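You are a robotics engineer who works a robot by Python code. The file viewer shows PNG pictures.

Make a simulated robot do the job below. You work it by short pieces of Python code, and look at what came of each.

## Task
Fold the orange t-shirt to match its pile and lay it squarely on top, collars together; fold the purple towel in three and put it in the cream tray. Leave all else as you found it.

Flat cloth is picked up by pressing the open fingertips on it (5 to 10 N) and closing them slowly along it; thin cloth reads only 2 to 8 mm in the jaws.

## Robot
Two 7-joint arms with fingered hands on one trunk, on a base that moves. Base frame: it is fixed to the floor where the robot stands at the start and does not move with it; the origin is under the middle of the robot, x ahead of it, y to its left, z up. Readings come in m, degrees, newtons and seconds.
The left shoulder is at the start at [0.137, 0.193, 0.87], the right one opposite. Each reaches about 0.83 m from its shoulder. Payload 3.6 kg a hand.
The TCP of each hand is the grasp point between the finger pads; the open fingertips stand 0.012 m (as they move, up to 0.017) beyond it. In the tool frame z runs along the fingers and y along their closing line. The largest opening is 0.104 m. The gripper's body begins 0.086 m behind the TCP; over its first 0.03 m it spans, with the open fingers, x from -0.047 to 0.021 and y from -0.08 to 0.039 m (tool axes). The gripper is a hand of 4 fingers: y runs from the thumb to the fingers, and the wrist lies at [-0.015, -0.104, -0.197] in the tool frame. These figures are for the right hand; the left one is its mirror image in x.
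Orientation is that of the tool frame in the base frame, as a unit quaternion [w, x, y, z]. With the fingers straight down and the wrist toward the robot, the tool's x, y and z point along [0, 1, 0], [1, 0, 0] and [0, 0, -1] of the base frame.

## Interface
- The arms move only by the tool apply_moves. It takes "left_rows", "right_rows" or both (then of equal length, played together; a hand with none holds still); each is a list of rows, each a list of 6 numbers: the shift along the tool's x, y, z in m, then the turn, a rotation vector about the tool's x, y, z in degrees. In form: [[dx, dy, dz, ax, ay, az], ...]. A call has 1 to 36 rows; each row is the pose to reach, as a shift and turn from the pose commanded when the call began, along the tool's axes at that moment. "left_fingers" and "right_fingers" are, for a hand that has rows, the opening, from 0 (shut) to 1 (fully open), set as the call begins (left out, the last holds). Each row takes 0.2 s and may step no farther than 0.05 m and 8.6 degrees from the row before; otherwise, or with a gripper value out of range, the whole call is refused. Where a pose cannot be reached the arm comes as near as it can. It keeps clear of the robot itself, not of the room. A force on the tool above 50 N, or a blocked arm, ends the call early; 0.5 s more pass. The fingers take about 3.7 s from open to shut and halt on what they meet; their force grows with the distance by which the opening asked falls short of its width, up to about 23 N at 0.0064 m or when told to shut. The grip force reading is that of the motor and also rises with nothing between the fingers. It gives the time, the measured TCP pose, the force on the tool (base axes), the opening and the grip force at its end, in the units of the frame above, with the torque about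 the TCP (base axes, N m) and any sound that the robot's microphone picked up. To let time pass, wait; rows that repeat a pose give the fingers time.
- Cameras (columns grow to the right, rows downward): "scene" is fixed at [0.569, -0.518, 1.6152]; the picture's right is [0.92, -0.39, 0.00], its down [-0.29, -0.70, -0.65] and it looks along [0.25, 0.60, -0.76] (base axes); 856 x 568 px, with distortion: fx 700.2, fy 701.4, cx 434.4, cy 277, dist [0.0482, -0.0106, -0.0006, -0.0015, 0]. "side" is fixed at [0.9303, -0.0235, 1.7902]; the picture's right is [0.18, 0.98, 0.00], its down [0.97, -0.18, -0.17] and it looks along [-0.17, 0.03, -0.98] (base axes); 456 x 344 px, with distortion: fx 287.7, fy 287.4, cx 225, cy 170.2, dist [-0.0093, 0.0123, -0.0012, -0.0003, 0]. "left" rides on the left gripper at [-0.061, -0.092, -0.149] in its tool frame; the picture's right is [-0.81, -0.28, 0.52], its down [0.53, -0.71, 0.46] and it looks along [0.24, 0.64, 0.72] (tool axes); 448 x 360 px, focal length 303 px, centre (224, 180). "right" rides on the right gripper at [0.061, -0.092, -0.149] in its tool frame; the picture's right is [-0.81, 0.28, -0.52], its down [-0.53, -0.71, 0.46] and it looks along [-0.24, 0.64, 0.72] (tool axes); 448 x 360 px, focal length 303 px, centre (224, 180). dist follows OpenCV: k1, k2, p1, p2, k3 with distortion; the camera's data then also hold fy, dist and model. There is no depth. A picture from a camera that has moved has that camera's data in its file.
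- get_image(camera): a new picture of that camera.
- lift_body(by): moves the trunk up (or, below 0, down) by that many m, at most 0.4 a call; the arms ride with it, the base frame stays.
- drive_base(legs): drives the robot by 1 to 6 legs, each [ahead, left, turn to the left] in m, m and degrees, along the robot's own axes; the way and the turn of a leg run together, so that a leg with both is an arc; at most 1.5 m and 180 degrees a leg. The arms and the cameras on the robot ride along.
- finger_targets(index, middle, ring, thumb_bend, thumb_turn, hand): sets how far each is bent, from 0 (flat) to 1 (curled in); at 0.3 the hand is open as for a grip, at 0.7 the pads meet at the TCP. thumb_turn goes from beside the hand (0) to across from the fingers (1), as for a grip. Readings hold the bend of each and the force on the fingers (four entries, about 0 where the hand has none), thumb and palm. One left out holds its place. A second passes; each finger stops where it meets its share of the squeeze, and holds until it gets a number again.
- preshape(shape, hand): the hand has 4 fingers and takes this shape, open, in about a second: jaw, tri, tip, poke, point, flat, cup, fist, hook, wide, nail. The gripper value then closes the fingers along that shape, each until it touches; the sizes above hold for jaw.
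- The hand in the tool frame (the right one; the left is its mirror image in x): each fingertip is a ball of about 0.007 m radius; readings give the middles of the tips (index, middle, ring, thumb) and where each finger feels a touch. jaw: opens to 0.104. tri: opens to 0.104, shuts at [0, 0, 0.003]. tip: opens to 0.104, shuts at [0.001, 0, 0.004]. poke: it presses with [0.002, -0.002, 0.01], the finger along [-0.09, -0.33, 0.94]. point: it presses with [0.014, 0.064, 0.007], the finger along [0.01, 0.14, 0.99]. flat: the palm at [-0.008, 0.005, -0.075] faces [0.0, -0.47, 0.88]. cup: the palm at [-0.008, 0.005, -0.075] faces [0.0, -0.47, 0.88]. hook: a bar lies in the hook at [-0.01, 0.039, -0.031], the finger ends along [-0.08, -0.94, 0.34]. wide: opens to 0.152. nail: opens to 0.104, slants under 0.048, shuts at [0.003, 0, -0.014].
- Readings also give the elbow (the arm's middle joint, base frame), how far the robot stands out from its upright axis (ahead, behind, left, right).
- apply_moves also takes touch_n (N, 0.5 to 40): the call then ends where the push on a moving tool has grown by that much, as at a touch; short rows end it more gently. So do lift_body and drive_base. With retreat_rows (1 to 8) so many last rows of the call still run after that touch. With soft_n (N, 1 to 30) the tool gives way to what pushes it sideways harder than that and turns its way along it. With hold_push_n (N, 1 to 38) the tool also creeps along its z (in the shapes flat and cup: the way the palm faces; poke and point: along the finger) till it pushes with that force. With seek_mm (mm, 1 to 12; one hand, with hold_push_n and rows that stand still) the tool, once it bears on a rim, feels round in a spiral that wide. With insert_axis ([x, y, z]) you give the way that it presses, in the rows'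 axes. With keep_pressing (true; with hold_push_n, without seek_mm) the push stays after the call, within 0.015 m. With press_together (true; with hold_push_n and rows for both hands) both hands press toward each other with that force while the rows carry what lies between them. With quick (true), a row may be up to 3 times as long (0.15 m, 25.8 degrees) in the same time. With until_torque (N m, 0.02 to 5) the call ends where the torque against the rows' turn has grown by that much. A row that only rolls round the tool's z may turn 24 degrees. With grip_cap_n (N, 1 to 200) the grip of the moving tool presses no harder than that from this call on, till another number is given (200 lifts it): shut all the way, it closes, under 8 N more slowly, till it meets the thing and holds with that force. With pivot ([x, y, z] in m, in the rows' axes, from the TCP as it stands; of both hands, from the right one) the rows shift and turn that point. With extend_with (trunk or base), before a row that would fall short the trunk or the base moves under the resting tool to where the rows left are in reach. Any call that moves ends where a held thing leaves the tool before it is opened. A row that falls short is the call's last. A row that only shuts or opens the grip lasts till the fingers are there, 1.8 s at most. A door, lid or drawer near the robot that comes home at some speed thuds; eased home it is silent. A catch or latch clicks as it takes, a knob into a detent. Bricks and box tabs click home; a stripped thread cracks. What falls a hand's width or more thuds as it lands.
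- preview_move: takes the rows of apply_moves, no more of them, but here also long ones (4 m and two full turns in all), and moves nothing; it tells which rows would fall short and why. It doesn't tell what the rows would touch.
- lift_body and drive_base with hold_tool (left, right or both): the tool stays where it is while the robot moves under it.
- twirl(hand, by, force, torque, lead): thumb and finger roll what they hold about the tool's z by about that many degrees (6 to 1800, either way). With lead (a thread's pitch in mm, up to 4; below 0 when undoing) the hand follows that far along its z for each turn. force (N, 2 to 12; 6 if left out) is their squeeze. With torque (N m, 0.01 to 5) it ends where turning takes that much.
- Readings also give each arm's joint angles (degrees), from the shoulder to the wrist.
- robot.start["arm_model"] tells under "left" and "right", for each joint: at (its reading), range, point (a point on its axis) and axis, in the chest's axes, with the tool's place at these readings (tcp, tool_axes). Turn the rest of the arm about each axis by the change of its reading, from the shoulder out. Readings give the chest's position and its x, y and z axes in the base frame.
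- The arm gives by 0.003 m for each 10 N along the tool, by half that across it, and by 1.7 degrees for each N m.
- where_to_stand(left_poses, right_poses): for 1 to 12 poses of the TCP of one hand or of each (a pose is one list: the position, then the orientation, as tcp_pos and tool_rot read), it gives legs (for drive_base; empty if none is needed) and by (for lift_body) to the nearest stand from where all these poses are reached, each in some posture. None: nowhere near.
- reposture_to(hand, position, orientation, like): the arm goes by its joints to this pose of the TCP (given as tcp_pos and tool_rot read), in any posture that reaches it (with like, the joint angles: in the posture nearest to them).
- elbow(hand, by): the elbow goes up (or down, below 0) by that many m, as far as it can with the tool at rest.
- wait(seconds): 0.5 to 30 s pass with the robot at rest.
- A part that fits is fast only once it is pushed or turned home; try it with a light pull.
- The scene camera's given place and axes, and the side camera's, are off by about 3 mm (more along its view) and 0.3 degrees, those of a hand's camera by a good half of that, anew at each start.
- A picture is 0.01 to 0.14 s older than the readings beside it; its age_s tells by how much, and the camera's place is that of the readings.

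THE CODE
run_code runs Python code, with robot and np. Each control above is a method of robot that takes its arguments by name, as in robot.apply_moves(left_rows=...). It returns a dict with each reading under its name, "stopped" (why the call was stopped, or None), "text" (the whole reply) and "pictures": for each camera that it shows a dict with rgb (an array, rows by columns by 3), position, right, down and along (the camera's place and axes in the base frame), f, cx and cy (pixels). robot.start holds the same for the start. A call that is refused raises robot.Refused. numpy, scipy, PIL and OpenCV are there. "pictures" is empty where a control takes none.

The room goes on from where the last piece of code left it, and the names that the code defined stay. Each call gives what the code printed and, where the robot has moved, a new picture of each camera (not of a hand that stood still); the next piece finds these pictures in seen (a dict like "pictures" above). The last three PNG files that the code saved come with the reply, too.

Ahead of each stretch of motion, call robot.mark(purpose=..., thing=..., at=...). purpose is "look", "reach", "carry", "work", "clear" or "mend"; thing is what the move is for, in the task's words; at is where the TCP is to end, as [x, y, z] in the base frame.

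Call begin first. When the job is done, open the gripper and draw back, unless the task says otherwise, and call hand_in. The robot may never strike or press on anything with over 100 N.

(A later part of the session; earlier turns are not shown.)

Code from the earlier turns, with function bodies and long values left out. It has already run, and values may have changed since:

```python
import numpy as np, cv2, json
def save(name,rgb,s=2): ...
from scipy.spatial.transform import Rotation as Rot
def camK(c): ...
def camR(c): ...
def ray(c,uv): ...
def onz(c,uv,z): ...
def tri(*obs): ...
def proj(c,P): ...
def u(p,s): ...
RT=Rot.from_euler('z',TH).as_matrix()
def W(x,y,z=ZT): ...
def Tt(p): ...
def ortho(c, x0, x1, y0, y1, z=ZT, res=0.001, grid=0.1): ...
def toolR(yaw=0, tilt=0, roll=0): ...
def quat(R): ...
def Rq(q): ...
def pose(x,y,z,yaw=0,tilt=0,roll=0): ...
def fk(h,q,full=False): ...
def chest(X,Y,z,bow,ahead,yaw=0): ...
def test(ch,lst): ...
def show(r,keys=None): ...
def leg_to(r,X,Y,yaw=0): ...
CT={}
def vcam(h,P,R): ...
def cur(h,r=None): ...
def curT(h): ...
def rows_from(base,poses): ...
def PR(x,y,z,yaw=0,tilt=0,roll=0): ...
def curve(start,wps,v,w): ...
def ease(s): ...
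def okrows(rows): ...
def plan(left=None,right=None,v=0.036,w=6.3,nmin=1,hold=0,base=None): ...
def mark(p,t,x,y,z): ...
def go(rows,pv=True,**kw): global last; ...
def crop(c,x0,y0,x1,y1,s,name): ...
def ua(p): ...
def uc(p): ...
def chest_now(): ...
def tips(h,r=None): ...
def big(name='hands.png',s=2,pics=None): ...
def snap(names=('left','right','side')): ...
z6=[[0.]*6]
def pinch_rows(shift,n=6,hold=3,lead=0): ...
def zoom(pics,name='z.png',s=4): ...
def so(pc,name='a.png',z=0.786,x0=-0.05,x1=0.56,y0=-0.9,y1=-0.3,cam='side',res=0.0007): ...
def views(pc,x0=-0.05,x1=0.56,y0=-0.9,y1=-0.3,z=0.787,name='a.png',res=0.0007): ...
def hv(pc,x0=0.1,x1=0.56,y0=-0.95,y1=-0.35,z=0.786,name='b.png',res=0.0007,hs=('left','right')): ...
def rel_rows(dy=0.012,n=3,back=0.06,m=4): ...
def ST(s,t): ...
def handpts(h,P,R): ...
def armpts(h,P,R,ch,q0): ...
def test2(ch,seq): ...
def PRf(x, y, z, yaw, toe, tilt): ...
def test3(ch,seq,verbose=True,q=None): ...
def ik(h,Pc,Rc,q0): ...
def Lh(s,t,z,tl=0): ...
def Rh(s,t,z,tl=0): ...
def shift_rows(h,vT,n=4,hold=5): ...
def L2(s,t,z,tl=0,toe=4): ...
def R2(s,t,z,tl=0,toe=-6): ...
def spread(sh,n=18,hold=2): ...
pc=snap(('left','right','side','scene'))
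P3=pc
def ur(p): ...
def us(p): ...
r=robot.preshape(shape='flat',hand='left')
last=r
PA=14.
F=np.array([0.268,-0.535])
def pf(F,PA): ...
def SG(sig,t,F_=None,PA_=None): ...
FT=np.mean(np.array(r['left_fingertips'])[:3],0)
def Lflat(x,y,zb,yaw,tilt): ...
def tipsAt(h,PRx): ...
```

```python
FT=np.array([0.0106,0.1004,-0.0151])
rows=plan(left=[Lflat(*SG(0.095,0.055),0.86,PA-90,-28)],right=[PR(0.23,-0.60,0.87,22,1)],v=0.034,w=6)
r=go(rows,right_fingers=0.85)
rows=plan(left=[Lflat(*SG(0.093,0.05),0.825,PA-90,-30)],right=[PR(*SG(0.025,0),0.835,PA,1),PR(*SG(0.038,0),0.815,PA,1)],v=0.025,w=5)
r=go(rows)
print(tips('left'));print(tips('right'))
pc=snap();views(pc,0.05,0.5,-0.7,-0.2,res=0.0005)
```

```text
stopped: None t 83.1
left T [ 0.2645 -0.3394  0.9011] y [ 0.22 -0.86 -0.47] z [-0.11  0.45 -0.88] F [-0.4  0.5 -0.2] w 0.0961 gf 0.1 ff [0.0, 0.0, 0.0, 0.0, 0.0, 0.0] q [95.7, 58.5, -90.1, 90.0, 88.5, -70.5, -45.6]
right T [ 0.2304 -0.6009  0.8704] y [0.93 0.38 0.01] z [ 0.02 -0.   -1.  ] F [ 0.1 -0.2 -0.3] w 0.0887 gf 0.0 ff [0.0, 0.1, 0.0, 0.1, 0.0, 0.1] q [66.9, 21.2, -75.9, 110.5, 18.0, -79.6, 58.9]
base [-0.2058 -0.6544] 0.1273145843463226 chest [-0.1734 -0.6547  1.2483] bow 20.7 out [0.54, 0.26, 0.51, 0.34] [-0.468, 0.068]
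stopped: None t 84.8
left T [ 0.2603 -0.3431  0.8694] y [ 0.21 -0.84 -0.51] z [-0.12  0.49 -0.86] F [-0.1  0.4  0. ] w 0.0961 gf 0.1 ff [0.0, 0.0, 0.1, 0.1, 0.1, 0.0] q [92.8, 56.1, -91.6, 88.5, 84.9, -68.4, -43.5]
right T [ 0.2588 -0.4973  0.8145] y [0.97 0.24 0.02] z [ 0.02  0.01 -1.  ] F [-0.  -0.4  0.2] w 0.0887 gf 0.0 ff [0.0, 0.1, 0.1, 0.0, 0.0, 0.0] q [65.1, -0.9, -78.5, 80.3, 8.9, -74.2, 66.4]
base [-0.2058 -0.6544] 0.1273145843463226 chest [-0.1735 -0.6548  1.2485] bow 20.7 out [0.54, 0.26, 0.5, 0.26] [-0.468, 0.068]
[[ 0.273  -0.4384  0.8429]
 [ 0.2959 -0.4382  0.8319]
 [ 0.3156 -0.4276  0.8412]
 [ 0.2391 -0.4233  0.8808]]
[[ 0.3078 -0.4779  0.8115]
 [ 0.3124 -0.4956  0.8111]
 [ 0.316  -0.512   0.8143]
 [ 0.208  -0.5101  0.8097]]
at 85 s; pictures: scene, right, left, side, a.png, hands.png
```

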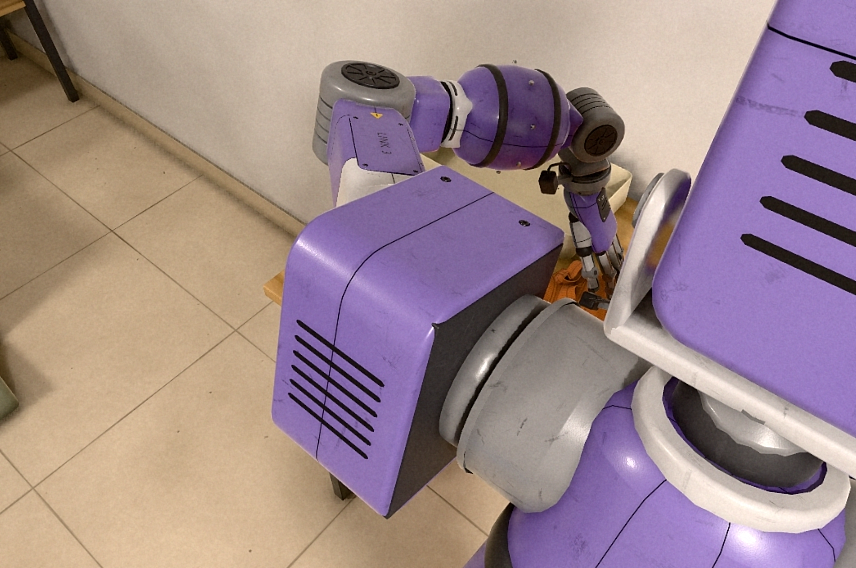

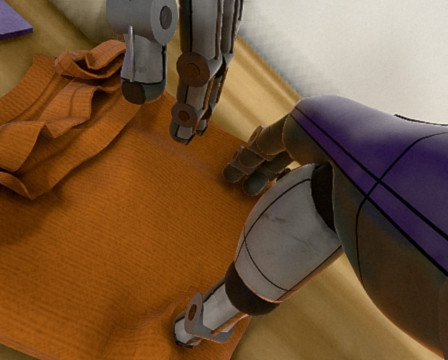

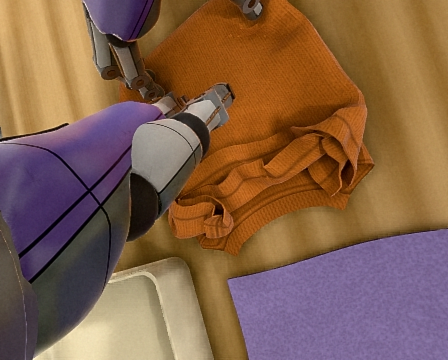

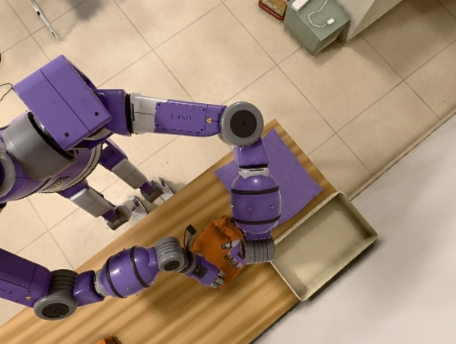

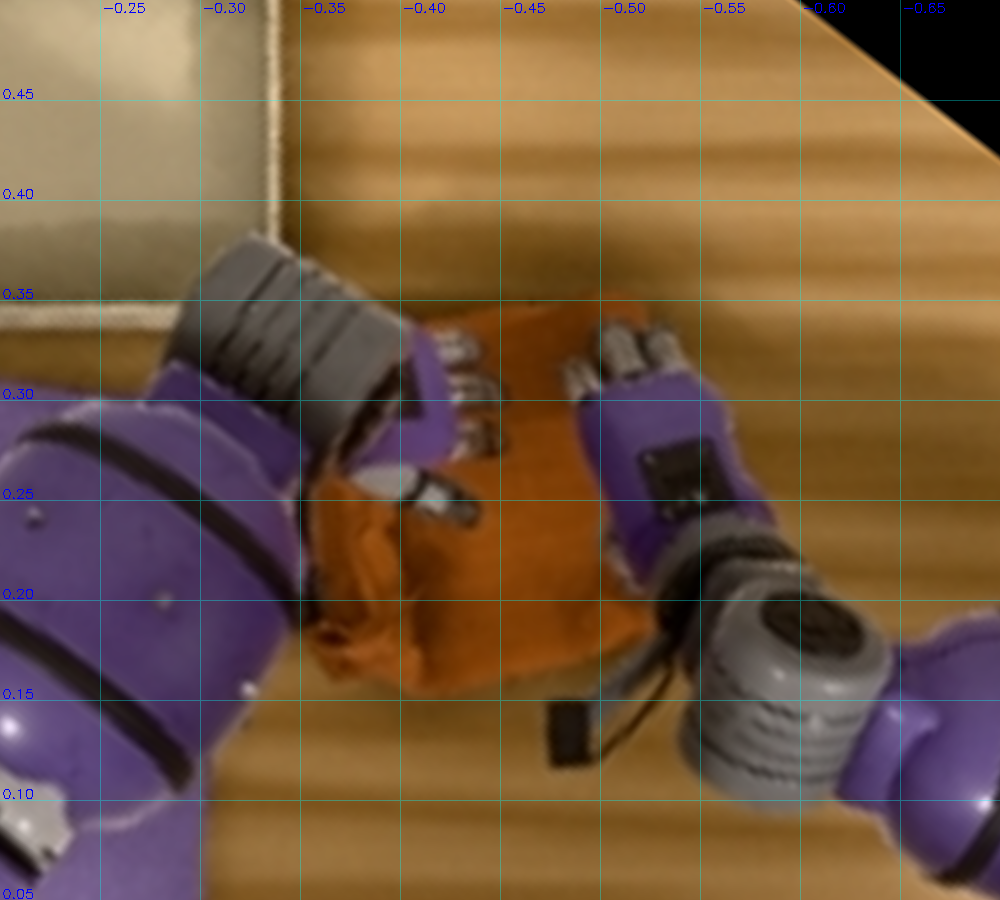

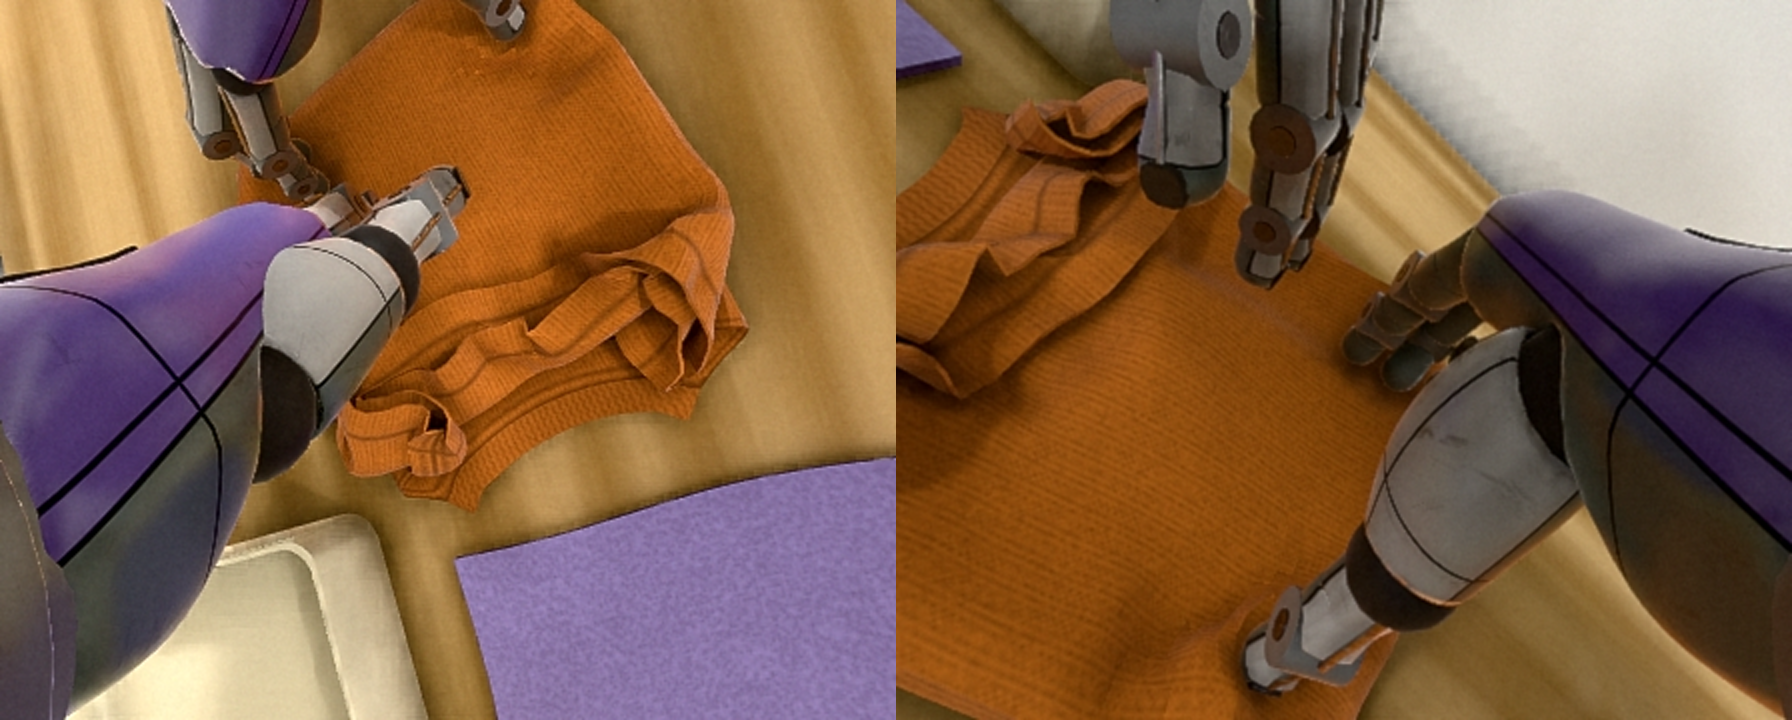

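```python
rows=plan(left=[Lflat(*SG(0.093,0.06),0.799,PA-90,-30)],right=[PR(*SG(0.038,0),0.795,PA,1)],v=0.006)
r=go(rows,touch_n=4)
r=go(dict(right_rows=z6*3),pv=False,hold_push_n=8)
zR=curT('right')[2];print(zR)
rows=plan(left=[Lflat(*SG(0.093,0.06),0.797,PA-90,-22),Lflat(*SG(0.093,0.06),0.792,PA-90,-10)],right=[PR(*SG(-0.08,0),zR,PA,1)],v=0.009,w=3)
r=go(rows)
print(tips('left'));print(tips('right'))
pc=snap();views(pc,0.05,0.5,-0.75,-0.25,res=0.0005)
```

```text
stopped: stopped in row 5 (right hand): the force on the tool changed by as much as was asked; the commanded pose now lies on the row's line, as far along as the tool got t 87.0
left T [ 0.2701 -0.3416  0.8456] y [ 0.21 -0.84 -0.5 ] z [-0.13  0.48 -0.87] F [-0.4  0.2  0. ] w 0.0961 gf 0.0 ff [0.0, 0.0, 0.1, 0.0, 0.0, 0.1] q [91.4, 53.0, -93.2, 82.4, 86.3, -65.6, -46.8]
right T [ 0.259  -0.4981  0.7999] y [0.97 0.24 0.02] z [ 0.02  0.   -1.  ] F [-0.4 -0.1  2.8] w 0.0868 gf 0.1 ff [0.0, 0.0, 0.0, 0.0, 0.0, 0.0] q [64.0, -1.4, -79.0, 77.8, 7.4, -72.1, 66.6]
base [-0.2058 -0.6544] 0.1273145843463226 chest [-0.1738 -0.6549  1.2488] bow 20.7 out [0.54, 0.26, 0.49, 0.26] [-0.469, 0.068]
stopped: None t 88.1
left T [ 0.2698 -0.3417  0.8454] y [ 0.21 -0.84 -0.5 ] z [-0.13  0.48 -0.87] F [-0.3  0.3 -0.5] w 0.0961 gf 0.1 ff [0.0, 0.1, 0.0, 0.0, 0.0, 0.0] q [91.4, 53.0, -93.2, 82.4, 86.2, -65.5, -46.7]
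right T [ 0.2595 -0.4979  0.7987] y [0.97 0.24 0.02] z [ 0.02  0.   -1.  ] F [-0.5 -0.7  6.5] w 0.088 gf 0.0 ff [0.0, 0.0, 0.0, 0.1, 0.0, 0.0] q [63.9, -1.5, -79.0, 77.5, 7.3, -71.8, 66.7]
base [-0.2058 -0.6544] 0.1273145843463226 chest [-0.1739 -0.6549  1.2488] bow 20.7 out [0.54, 0.26, 0.49, 0.26] [-0.469, 0.068]
0.7987
stopped: None t 91.3
left T [ 0.2691 -0.3342  0.8017] y [ 0.24 -0.96 -0.17] z [-0.04  0.17 -0.98] F [-0.2  0.3 -0.1] w 0.0961 gf 0.0 ff [0.0, 0.1, 0.0, 0.0, 0.1, 0.0] q [78.3, 56.9, -83.4, 72.5, 107.7, -53.9, -74.0]
right T [ 0.2873 -0.6111  0.7989] y [0.97 0.24 0.02] z [ 0.02  0.01 -1.  ] F [-0.3  2.1  5.7] w 0.0803 gf 0.8 ff [0.0, 0.0, 0.1, 0.0, 0.0, 0.0] q [63.7, 17.0, -75.3, 90.4, 13.0, -67.3, 61.2]
base [-0.2058 -0.6544] 0.1273145843463226 chest [-0.1741 -0.6546  1.2488] bow 20.7 out [0.57, 0.26, 0.51, 0.32] [-0.469, 0.068]
[[ 0.2822 -0.4327  0.8101]
 [ 0.3058 -0.4362  0.8029]
 [ 0.325  -0.4227  0.8086]
 [ 0.2455 -0.4062  0.8376]]
[[ 0.3304 -0.5937  0.7958]
 [ 0.3352 -0.6095  0.7955]
 [ 0.3346 -0.6285  0.7995]
 [ 0.2394 -0.622   0.7951]]
at 92 s; pictures: scene, right, left, side, a.png, hands.png
```

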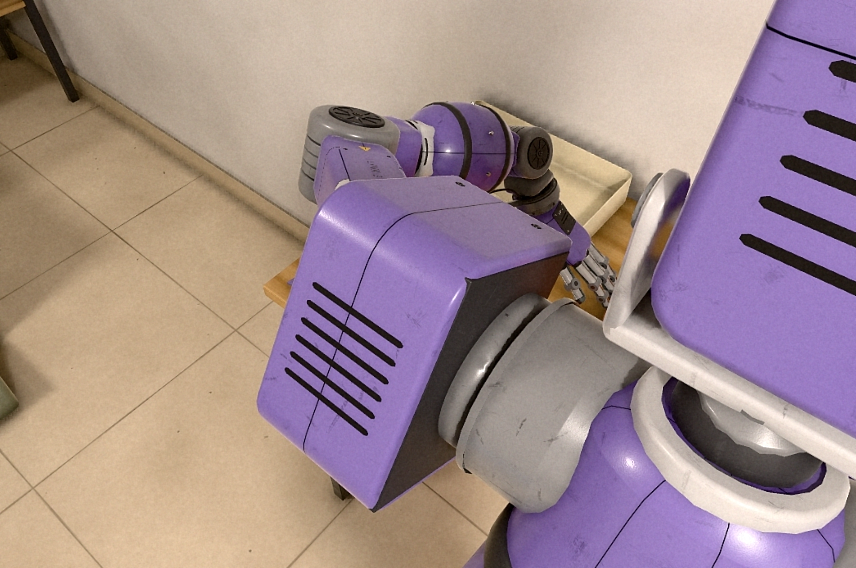

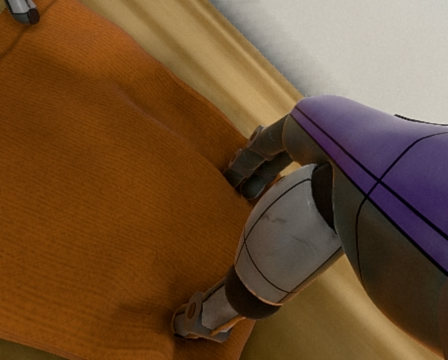

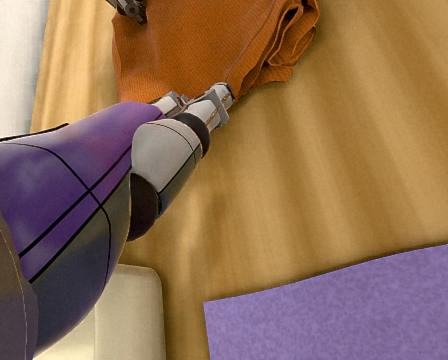

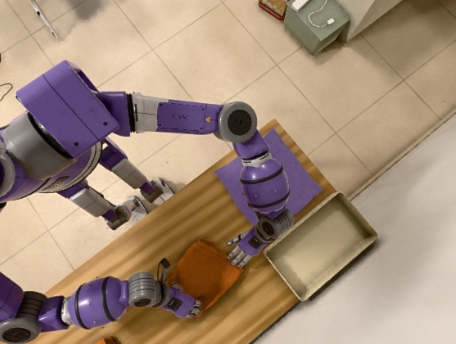

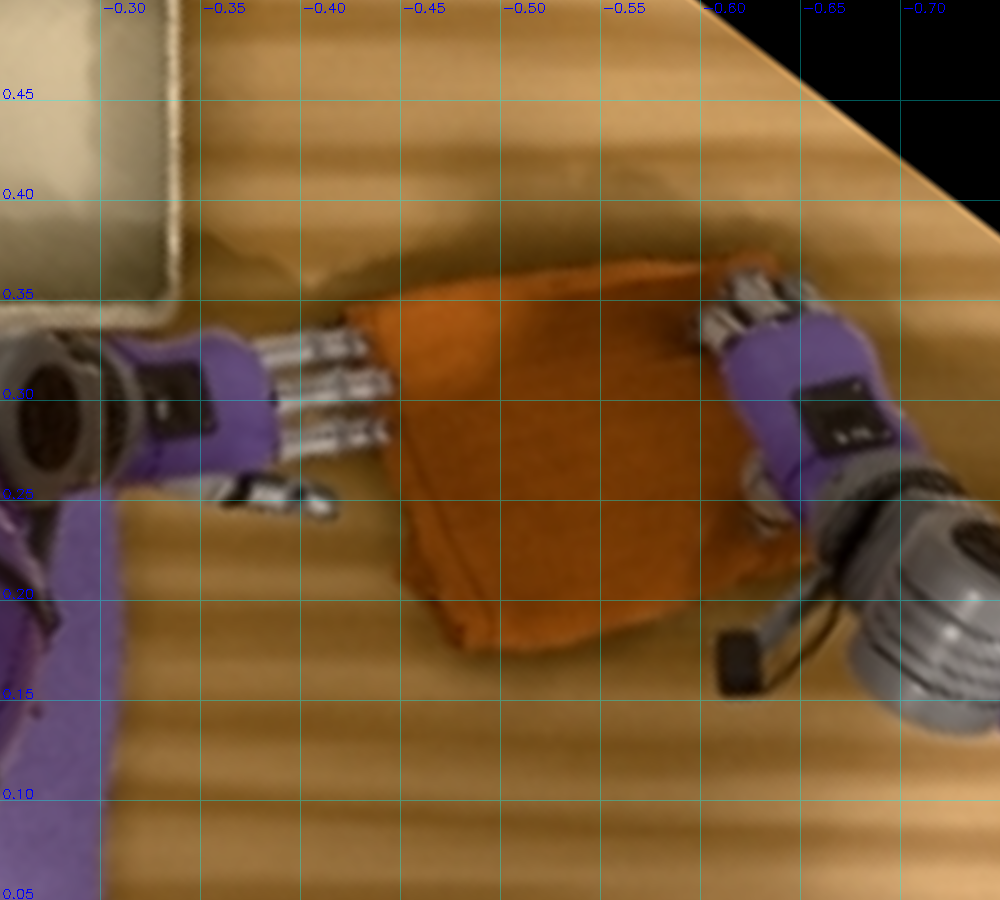

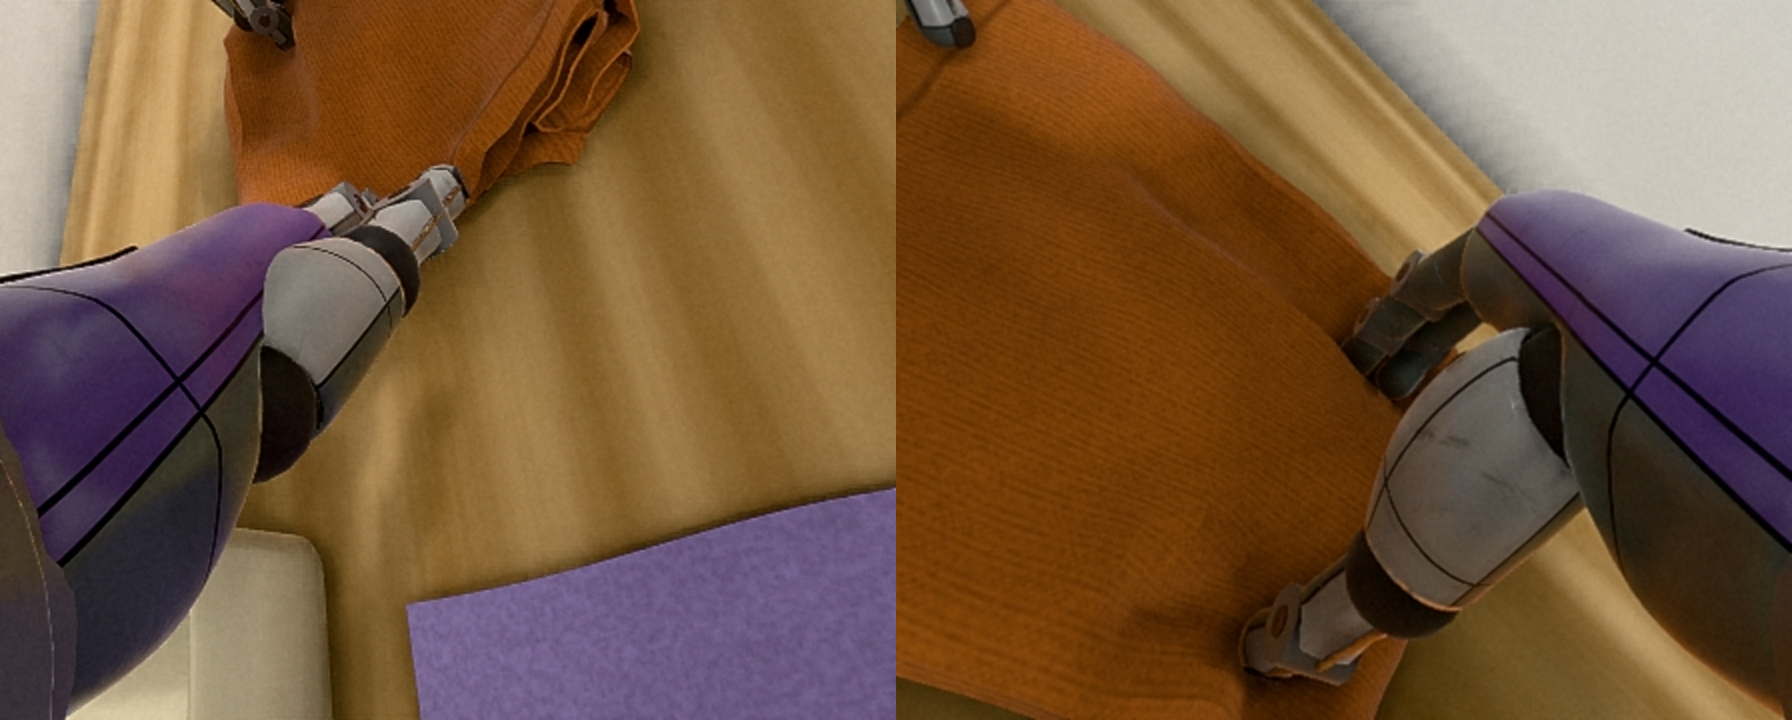

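```python
F=np.array([0.296,-0.645]);PA=10.
mark('work','orange t-shirt',0.35,-0.68,0.80)
rows=plan(left=[Lflat(*SG(0.215,0.035),0.828,-76,-10),Lflat(*SG(0.175,-0.015),0.835,-76,-10),Lflat(*SG(0.165,-0.025),0.812,-76,-8)],v=0.02,w=4)
r=go(rows)
rows=plan(left=[Lflat(*SG(0.165,-0.025),0.784,-76,-8)],v=0.005)
r=go(rows,touch_n=3,pv=False)
print(tips('left'))
def rigid(h,c0,c1,dang,f):
    P,R=cur(h);Q=Rot.from_euler('z',dang*f,degrees=True).as_matrix()
    C0=W(*c0,0);C=W(*(np.array(c0)+(np.array(c1)-np.array(c0))*f),0)
    return C+Q@(P-C0),Q@R
c0=SG(0.11,0);c1=(0.285,-0.68);DA=81.5
test3(chest_now(),[(rigid('left',c0,c1,DA,f),rigid('right',c0,c1,DA,f)) for f in (0,0.25,0.5,0.75,1)])
n=22
rows={h+'_rows':rows_from(cur(h),[rigid(h,c0,c1,DA,ease((i+1)/n)) for i in range(n)]) for h in ('left','right')}
print([okrows(x) for x in rows.values()],robot.preview_move(**rows)['text'])
pc=snap();views(pc,0.05,0.5,-0.75,-0.25,res=0.0005)
```

```text
stopped: None t 93.5
left T [ 0.2078 -0.3906  0.8181] y [ 0.24 -0.96 -0.14] z [-0.04  0.14 -0.99] F [ 0.   0.2 -0.2] w 0.0961 gf 0.1 ff [0.1, 0.1, 0.0, 0.0, 0.0, 0.1] q [78.3, 65.3, -87.8, 96.2, 99.2, -45.5, -56.9]
right T [ 0.2873 -0.6114  0.7989] y [0.97 0.24 0.02] z [ 0.02  0.01 -1.  ] F [-0.6  1.4  6. ] w 0.0803 gf 0.5 ff [0.1, 0.0, 0.0, 0.0, 0.1, 0.1] q [63.7, 17.0, -75.3, 90.4, 13.0, -67.3, 61.2]
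base [-0.2058 -0.6544] 0.1273145843463226 chest [-0.174  -0.6546  1.2491] bow 20.6 out [0.57, 0.26, 0.53, 0.32] [-0.469, 0.068]
stopped: None t 95.1
left T [ 0.2077 -0.3913  0.7899] y [ 0.23 -0.96 -0.14] z [-0.04  0.14 -0.99] F [-0.1  0.5  0.3] w 0.0961 gf 0.1 ff [0.0, 0.0, 0.1, 0.0, 0.0, 0.0] q [75.1, 62.6, -87.8, 92.0, 100.0, -43.3, -60.6]
right T [ 0.2873 -0.6114  0.7989] y [0.97 0.24 0.02] z [ 0.02  0.01 -1.  ] F [-0.4  1.4  6.2] w 0.0803 gf 0.6 ff [0.0, 0.0, 0.0, 0.0, 0.0, 0.0] q [63.7, 17.0, -75.3, 90.3, 13.0, -67.3, 61.2]
base [-0.2058 -0.6544] 0.1273145843463226 chest [-0.1741 -0.6546  1.2491] bow 20.6 out [0.57, 0.26, 0.52, 0.32] [-0.469, 0.068]
[[ 0.2203 -0.4895  0.8017]
 [ 0.2438 -0.4934  0.7947]
 [ 0.2631 -0.4798  0.8   ]
 [ 0.1837 -0.4618  0.8282]]
L [ 60.  61. -67.  92.  92. -51. -59.] 0.000 52 R [ 62.  17. -73.  90.  12. -68.  60.] 0.000 40 clear 0.126 (2, 7)
L [ 45.  60. -58. 112.  59. -47. -12.] 0.000 32 R [ 65.  22. -71.  85.  31. -51.  30.] 0.000 45 clear 0.126 (2, 7)
L [ 37.  48. -57. 123.  26. -62.  29.] 0.000 21 R [ 68.  22. -66.  73.  59. -46. -13.] 0.000 45 clear 0.126 (2, 7)
L [ 37.  29. -63. 121.   5. -83.  53.] 0.000 23 R [ 71.  16. -60.  55.  80. -56. -55.] 0.000 39 clear 0.126 (2, 7)
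L [ 32.   3. -60. 105. -15. -96.  63.] 0.000 19 R [ 79.   4. -56.  25.  90. -70. -91.] 0.000 23 clear 0.062 (6, 8)
[True, True] every row is in reach
left fingertips at the last pose, as now bent (base frame): [[1.138, -0.315, 0.802], [1.134, -0.292, 0.796], [1.115, -0.279, 0.801], [1.123, -0.359, 0.829]]
right fingertips at the last pose, as now bent (base frame): [[1.201, -0.179, 0.792], [1.213, -0.17, 0.792], [1.231, -0.164, 0.796], [1.257, -0.256, 0.791]]
at 95 s; pictures: scene, left, side, a.png, hands.png
```

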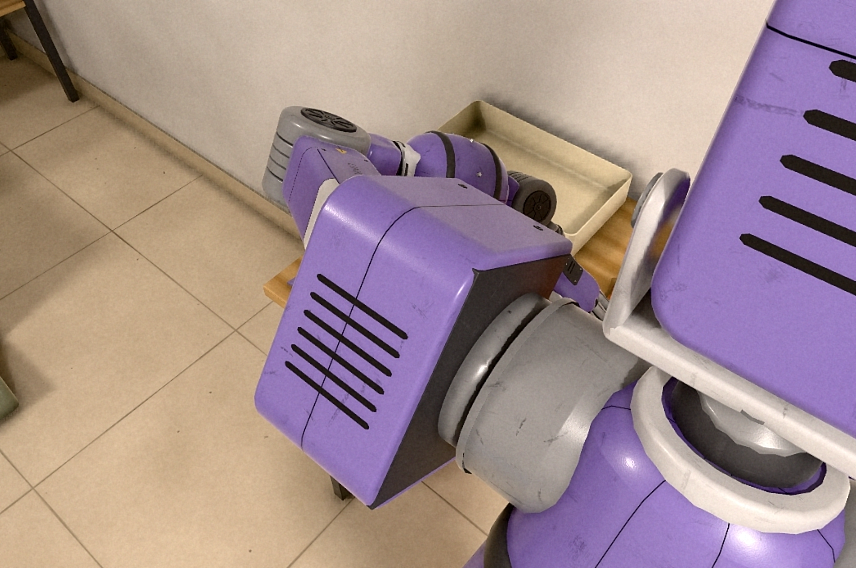

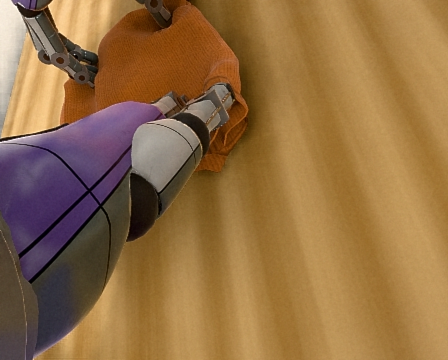

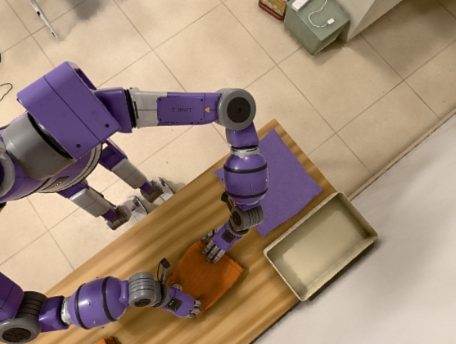

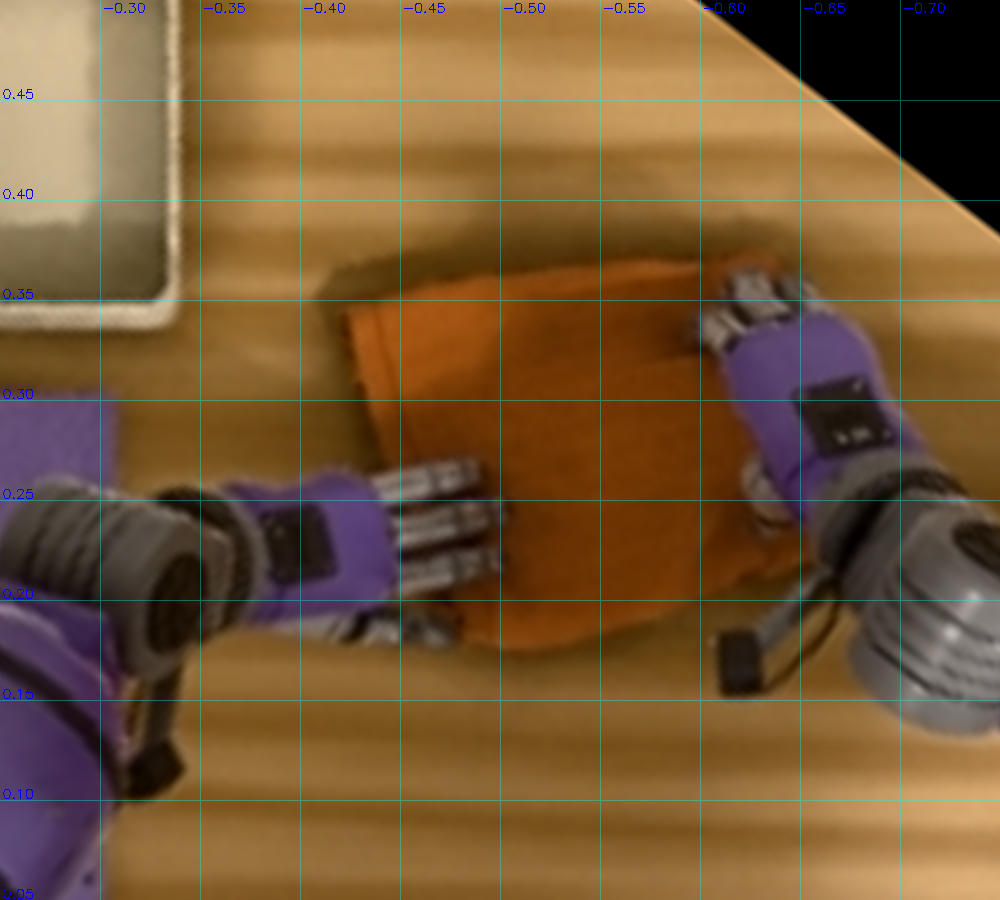

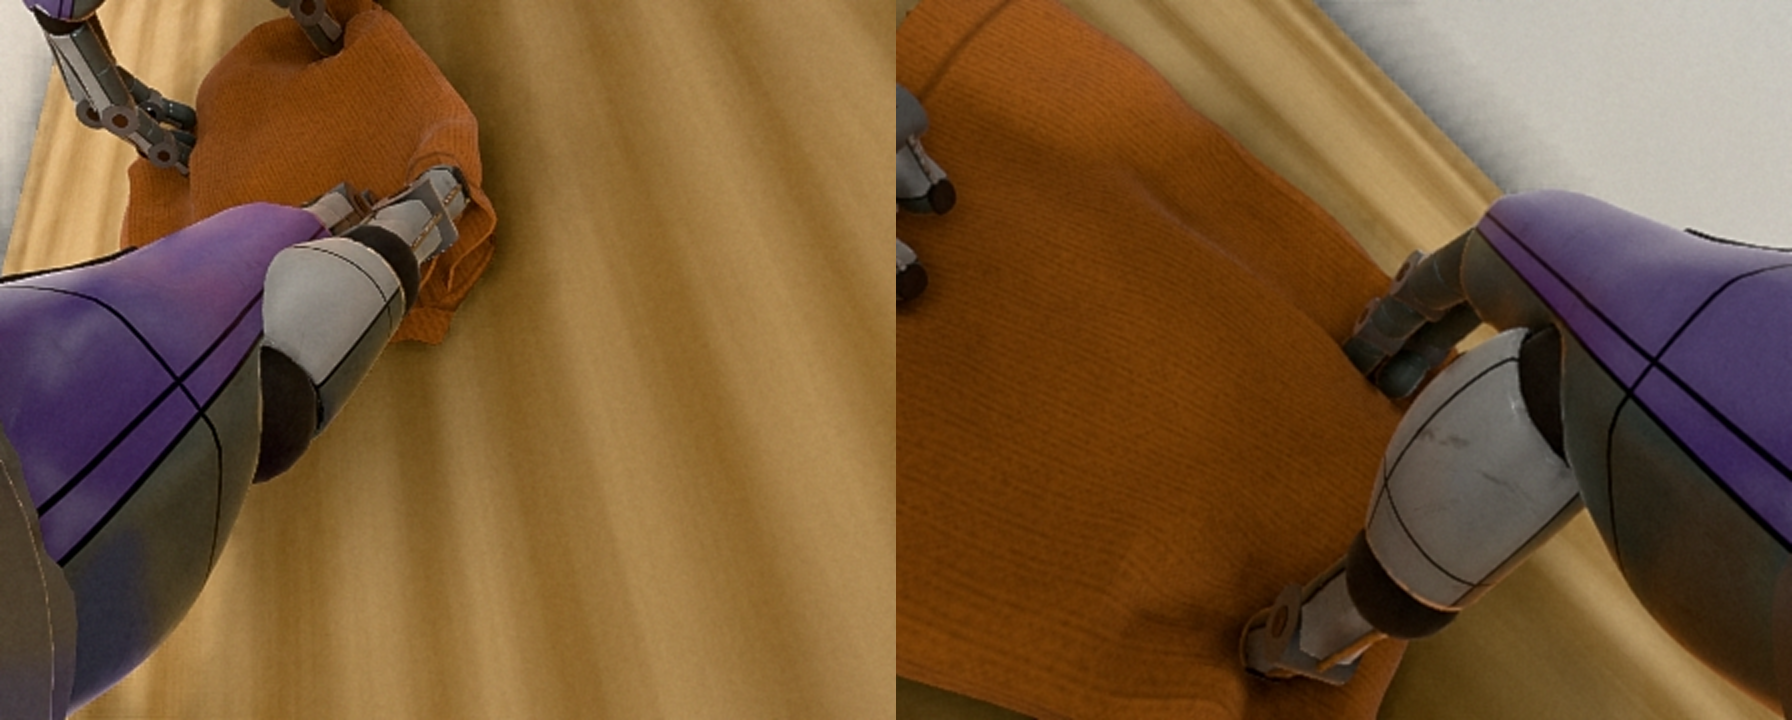

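```python
c1=(0.27,-0.675)
def rg(h,i):
    P,R=rigid(h,c0,c1,DA,ease(max(0,i-1)/n))
    return (P-np.array([0,0,0.005*min(i+1,2)/2]) if h=='left' else P),R
rows={h+'_rows':rows_from(cur(h),[rg(h,i) for i in range(n+2)]) for h in ('left','right')}
r=go(rows,right_fingers=0.92)
pc=snap();views(pc,0.05,0.5,-0.9,-0.45,res=0.0005)
```

```text
stopped: None t 101.3
left T [ 0.1173 -0.7221  0.7862] y [ 0.99  0.09 -0.12] z [-0.12 -0.02 -0.99] F [0.2 1.3 2. ] w 0.0961 gf 0.1 ff [0.1, 0.0, 0.0, 0.0, 0.0, 0.0] q [45.8, 10.9, -77.3, 107.5, -2.5, -98.2, 82.0]
right T [ 0.3458 -0.6767  0.7984] y [-0.1   1.    0.02] z [-0.01  0.02 -1.  ] F [-0.1  0.2  6.2] w 0.0915 gf 0.1 ff [0.1, 0.1, 0.1, 0.1, 0.1, 0.1] q [80.4, 11.1, -74.2, 37.4, 104.6, -63.6, -84.8]
base [-0.2058 -0.6544] 0.1273145843463226 chest [-0.1745 -0.6547  1.2495] bow 20.6 out [0.62, 0.26, 0.28, 0.3] [-0.469, 0.067]
at 101 s; pictures: scene, right, left, side, a.png, hands.png
```

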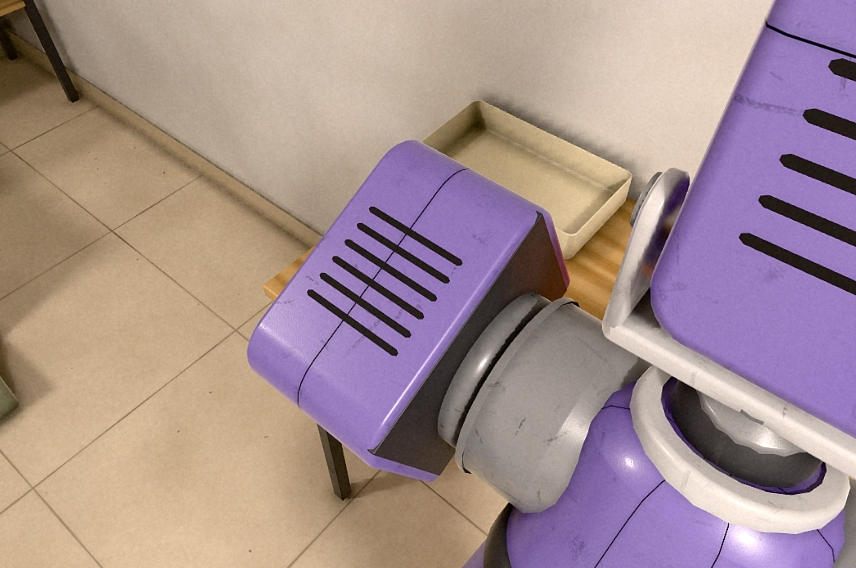

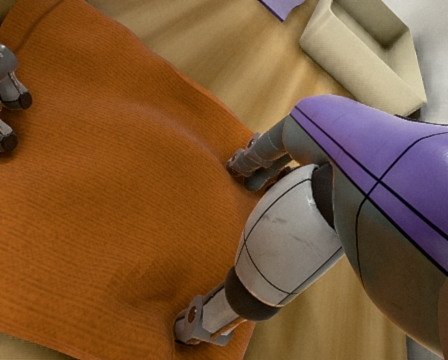

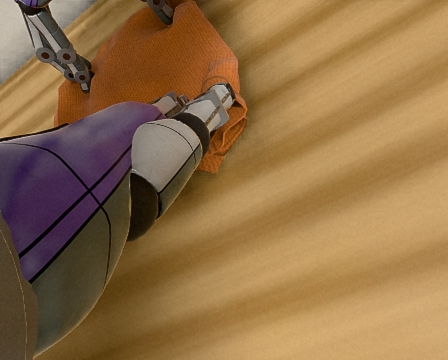

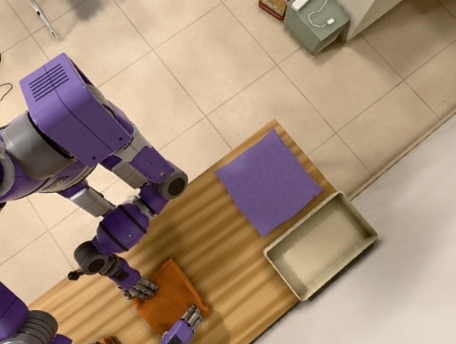

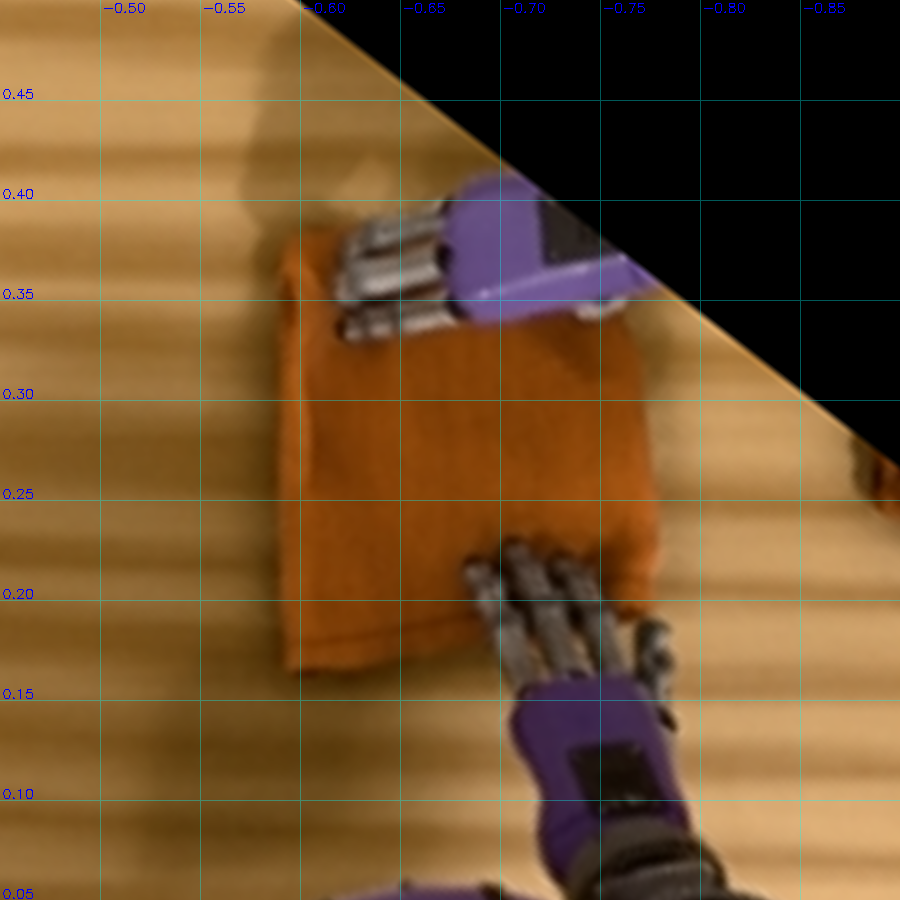

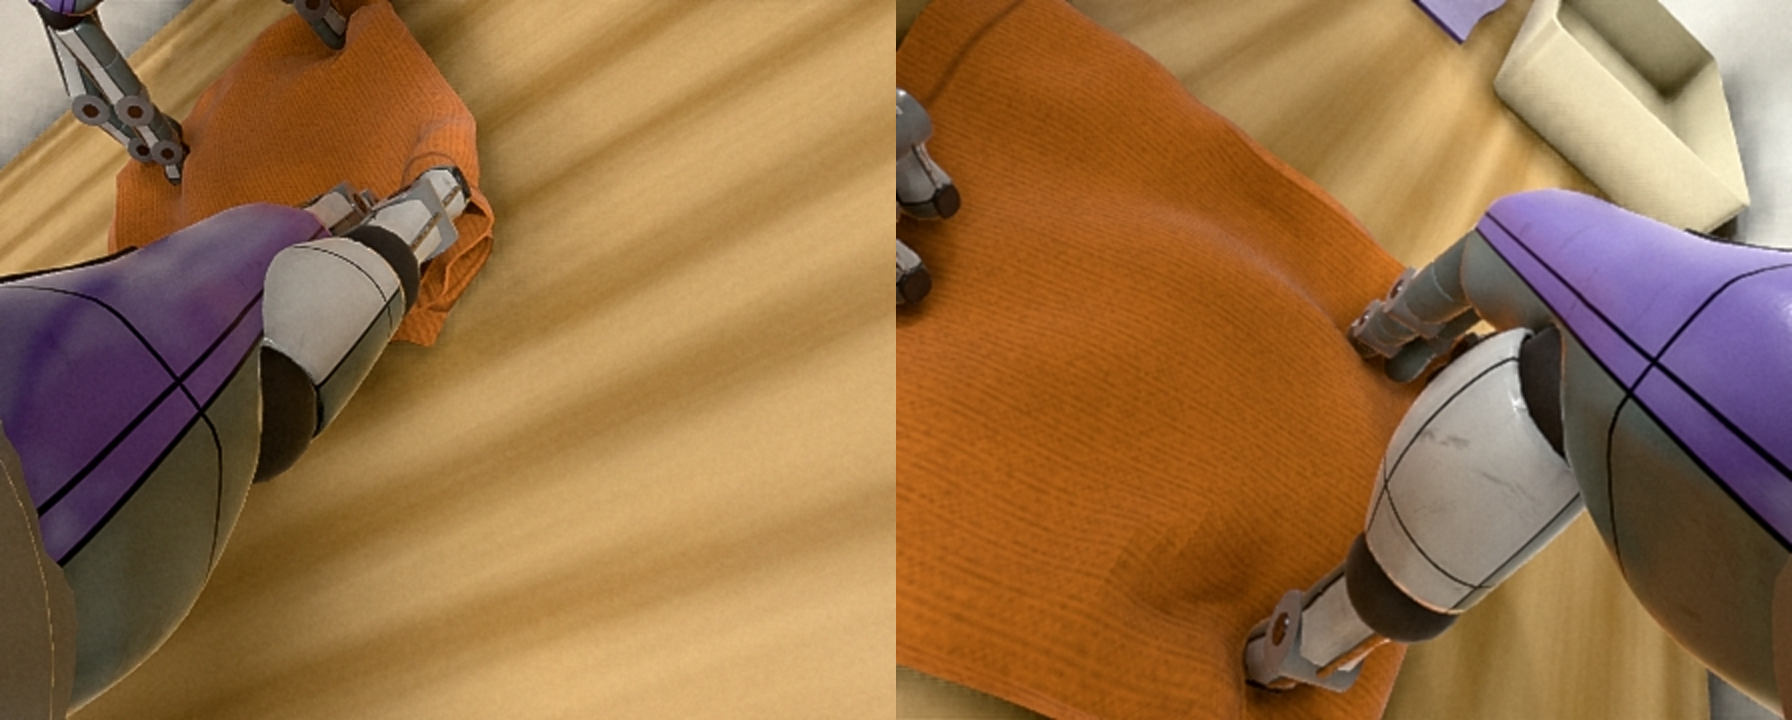

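```python
TOE,ROLL=10,8
def G(h,x,y,z,yaw=0,tilt=0,toe=None,roll=None):
    toe=TOE if toe is None else toe;roll=ROLL if roll is None else roll
    s=1 if h=='right' else -1
    R=toolR(yaw,tilt)@Rot.from_euler('y',s*roll,degrees=True).as_matrix()@Rot.from_euler('z',-s*toe,degrees=True).as_matrix()
    return W(x,y,z),R
for h,y in (('left',-0.62),('right',-0.73)):
    P,R=G(h,0.37,y,0.8,1.5,-6);print(h,'cam',Tt(P+R@CT[h][0]),'y',RT.T@R[:,1],'z',RT.T@R[:,2])
mark('reach','orange t-shirt',0.37,-0.73,0.80)
Pl,Rl=cur('left');Pr,Rr=cur('right')
rows=plan(left=[(Pl+[0,0,0.05],Rl),PR(0.24,-0.62,0.89,-3,-6)],right=[(Pr+[0,0,0.05],Rr),PR(0.36,-0.735,0.88,55,-3)],v=0.03,w=6.3)
r=go(rows,right_fingers=0.35)
r=robot.preshape(shape='jaw',hand='left');last=r
rows=plan(left=[G('left',0.368,-0.617,0.85,1.5,-6)],right=[G('right',0.368,-0.733,0.85,1.5,-6)],v=0.025,w=5)
r=go(rows,left_fingers=0.35)
print(tips('left'));print(tips('right'))
pc=snap();views(pc,0.05,0.5,-0.9,-0.45,res=0.0005);hv(pc,0.25,0.48,-0.83,-0.53,z=0.792,res=0.0004)
```

```text
left cam [ 0.2868 -0.6451  0.9641] y [ 0.9861 -0.1462 -0.0789] z [-0.0998 -0.1418 -0.9848]
right cam [ 0.2854 -0.7091  0.9628] y [ 0.9771  0.1976 -0.0789] z [-0.1071  0.1364 -0.9848]
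stopped: None t 103.7
left T [ 0.2412 -0.6192  0.8876] y [ 0.99 -0.05 -0.12] z [-0.12  0.   -0.99] F [ 0.3  0.3 -0.1] w 0.0961 gf 0.0 ff [0.1, 0.0, 0.0, 0.1, 0.1, 0.1] q [59.0, 25.8, -58.7, 114.3, 21.1, -94.1, 59.9]
right T [ 0.3594 -0.7349  0.8774] y [ 0.57  0.82 -0.05] z [-0.03 -0.04 -1.  ] F [-0.1 -0.2 -0.2] w 0.0369 gf 0.0 ff [0.0, 0.0, 0.0, 0.2, 0.0, 0.0] q [88.7, 34.7, -85.0, 79.1, 81.3, -45.7, -13.6]
base [-0.2058 -0.6544] 0.1273145843463226 chest [-0.1736 -0.6546  1.2489] bow 20.7 out [0.63, 0.26, 0.38, 0.42] [-0.469, 0.067]
stopped: None t 107.2
left T [ 0.3686 -0.6176  0.8504] y [ 0.99 -0.15 -0.08] z [-0.1  -0.14 -0.98] F [-0.1  0.3 -0.1] w 0.0363 gf 0.0 ff [0.0, 0.0, 0.0, 0.0, 0.0, 0.0] q [65.1, 20.9, -54.1, 81.5, 32.7, -65.3, 41.2]
right T [ 0.3683 -0.7336  0.8499] y [ 0.98  0.19 -0.08] z [-0.1   0.13 -0.99] F [ 0.  -0.4 -0.2] w 0.0369 gf 0.0 ff [0.0, 0.0, 0.1, 0.0, 0.1, 0.0] q [82.5, 33.4, -82.6, 83.4, 48.5, -50.3, 51.4]
base [-0.2058 -0.6544] 0.1273145843463226 chest [-0.1738 -0.6547  1.2494] bow 20.6 out [0.64, 0.26, 0.36, 0.41] [-0.469, 0.067]
[[ 0.3919 -0.6283  0.8458]
 [ 0.3949 -0.6115  0.8424]
 [ 0.3976 -0.5952  0.8435]
 [ 0.3429 -0.6142  0.8499]]
[[ 0.3911 -0.722   0.8445]
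 [ 0.3939 -0.7393  0.8426]
 [ 0.398  -0.7561  0.8436]
 [ 0.3423 -0.7382  0.8488]]
at 107 s; pictures: scene, right, left, side, a.png, hands.png, b.png
```

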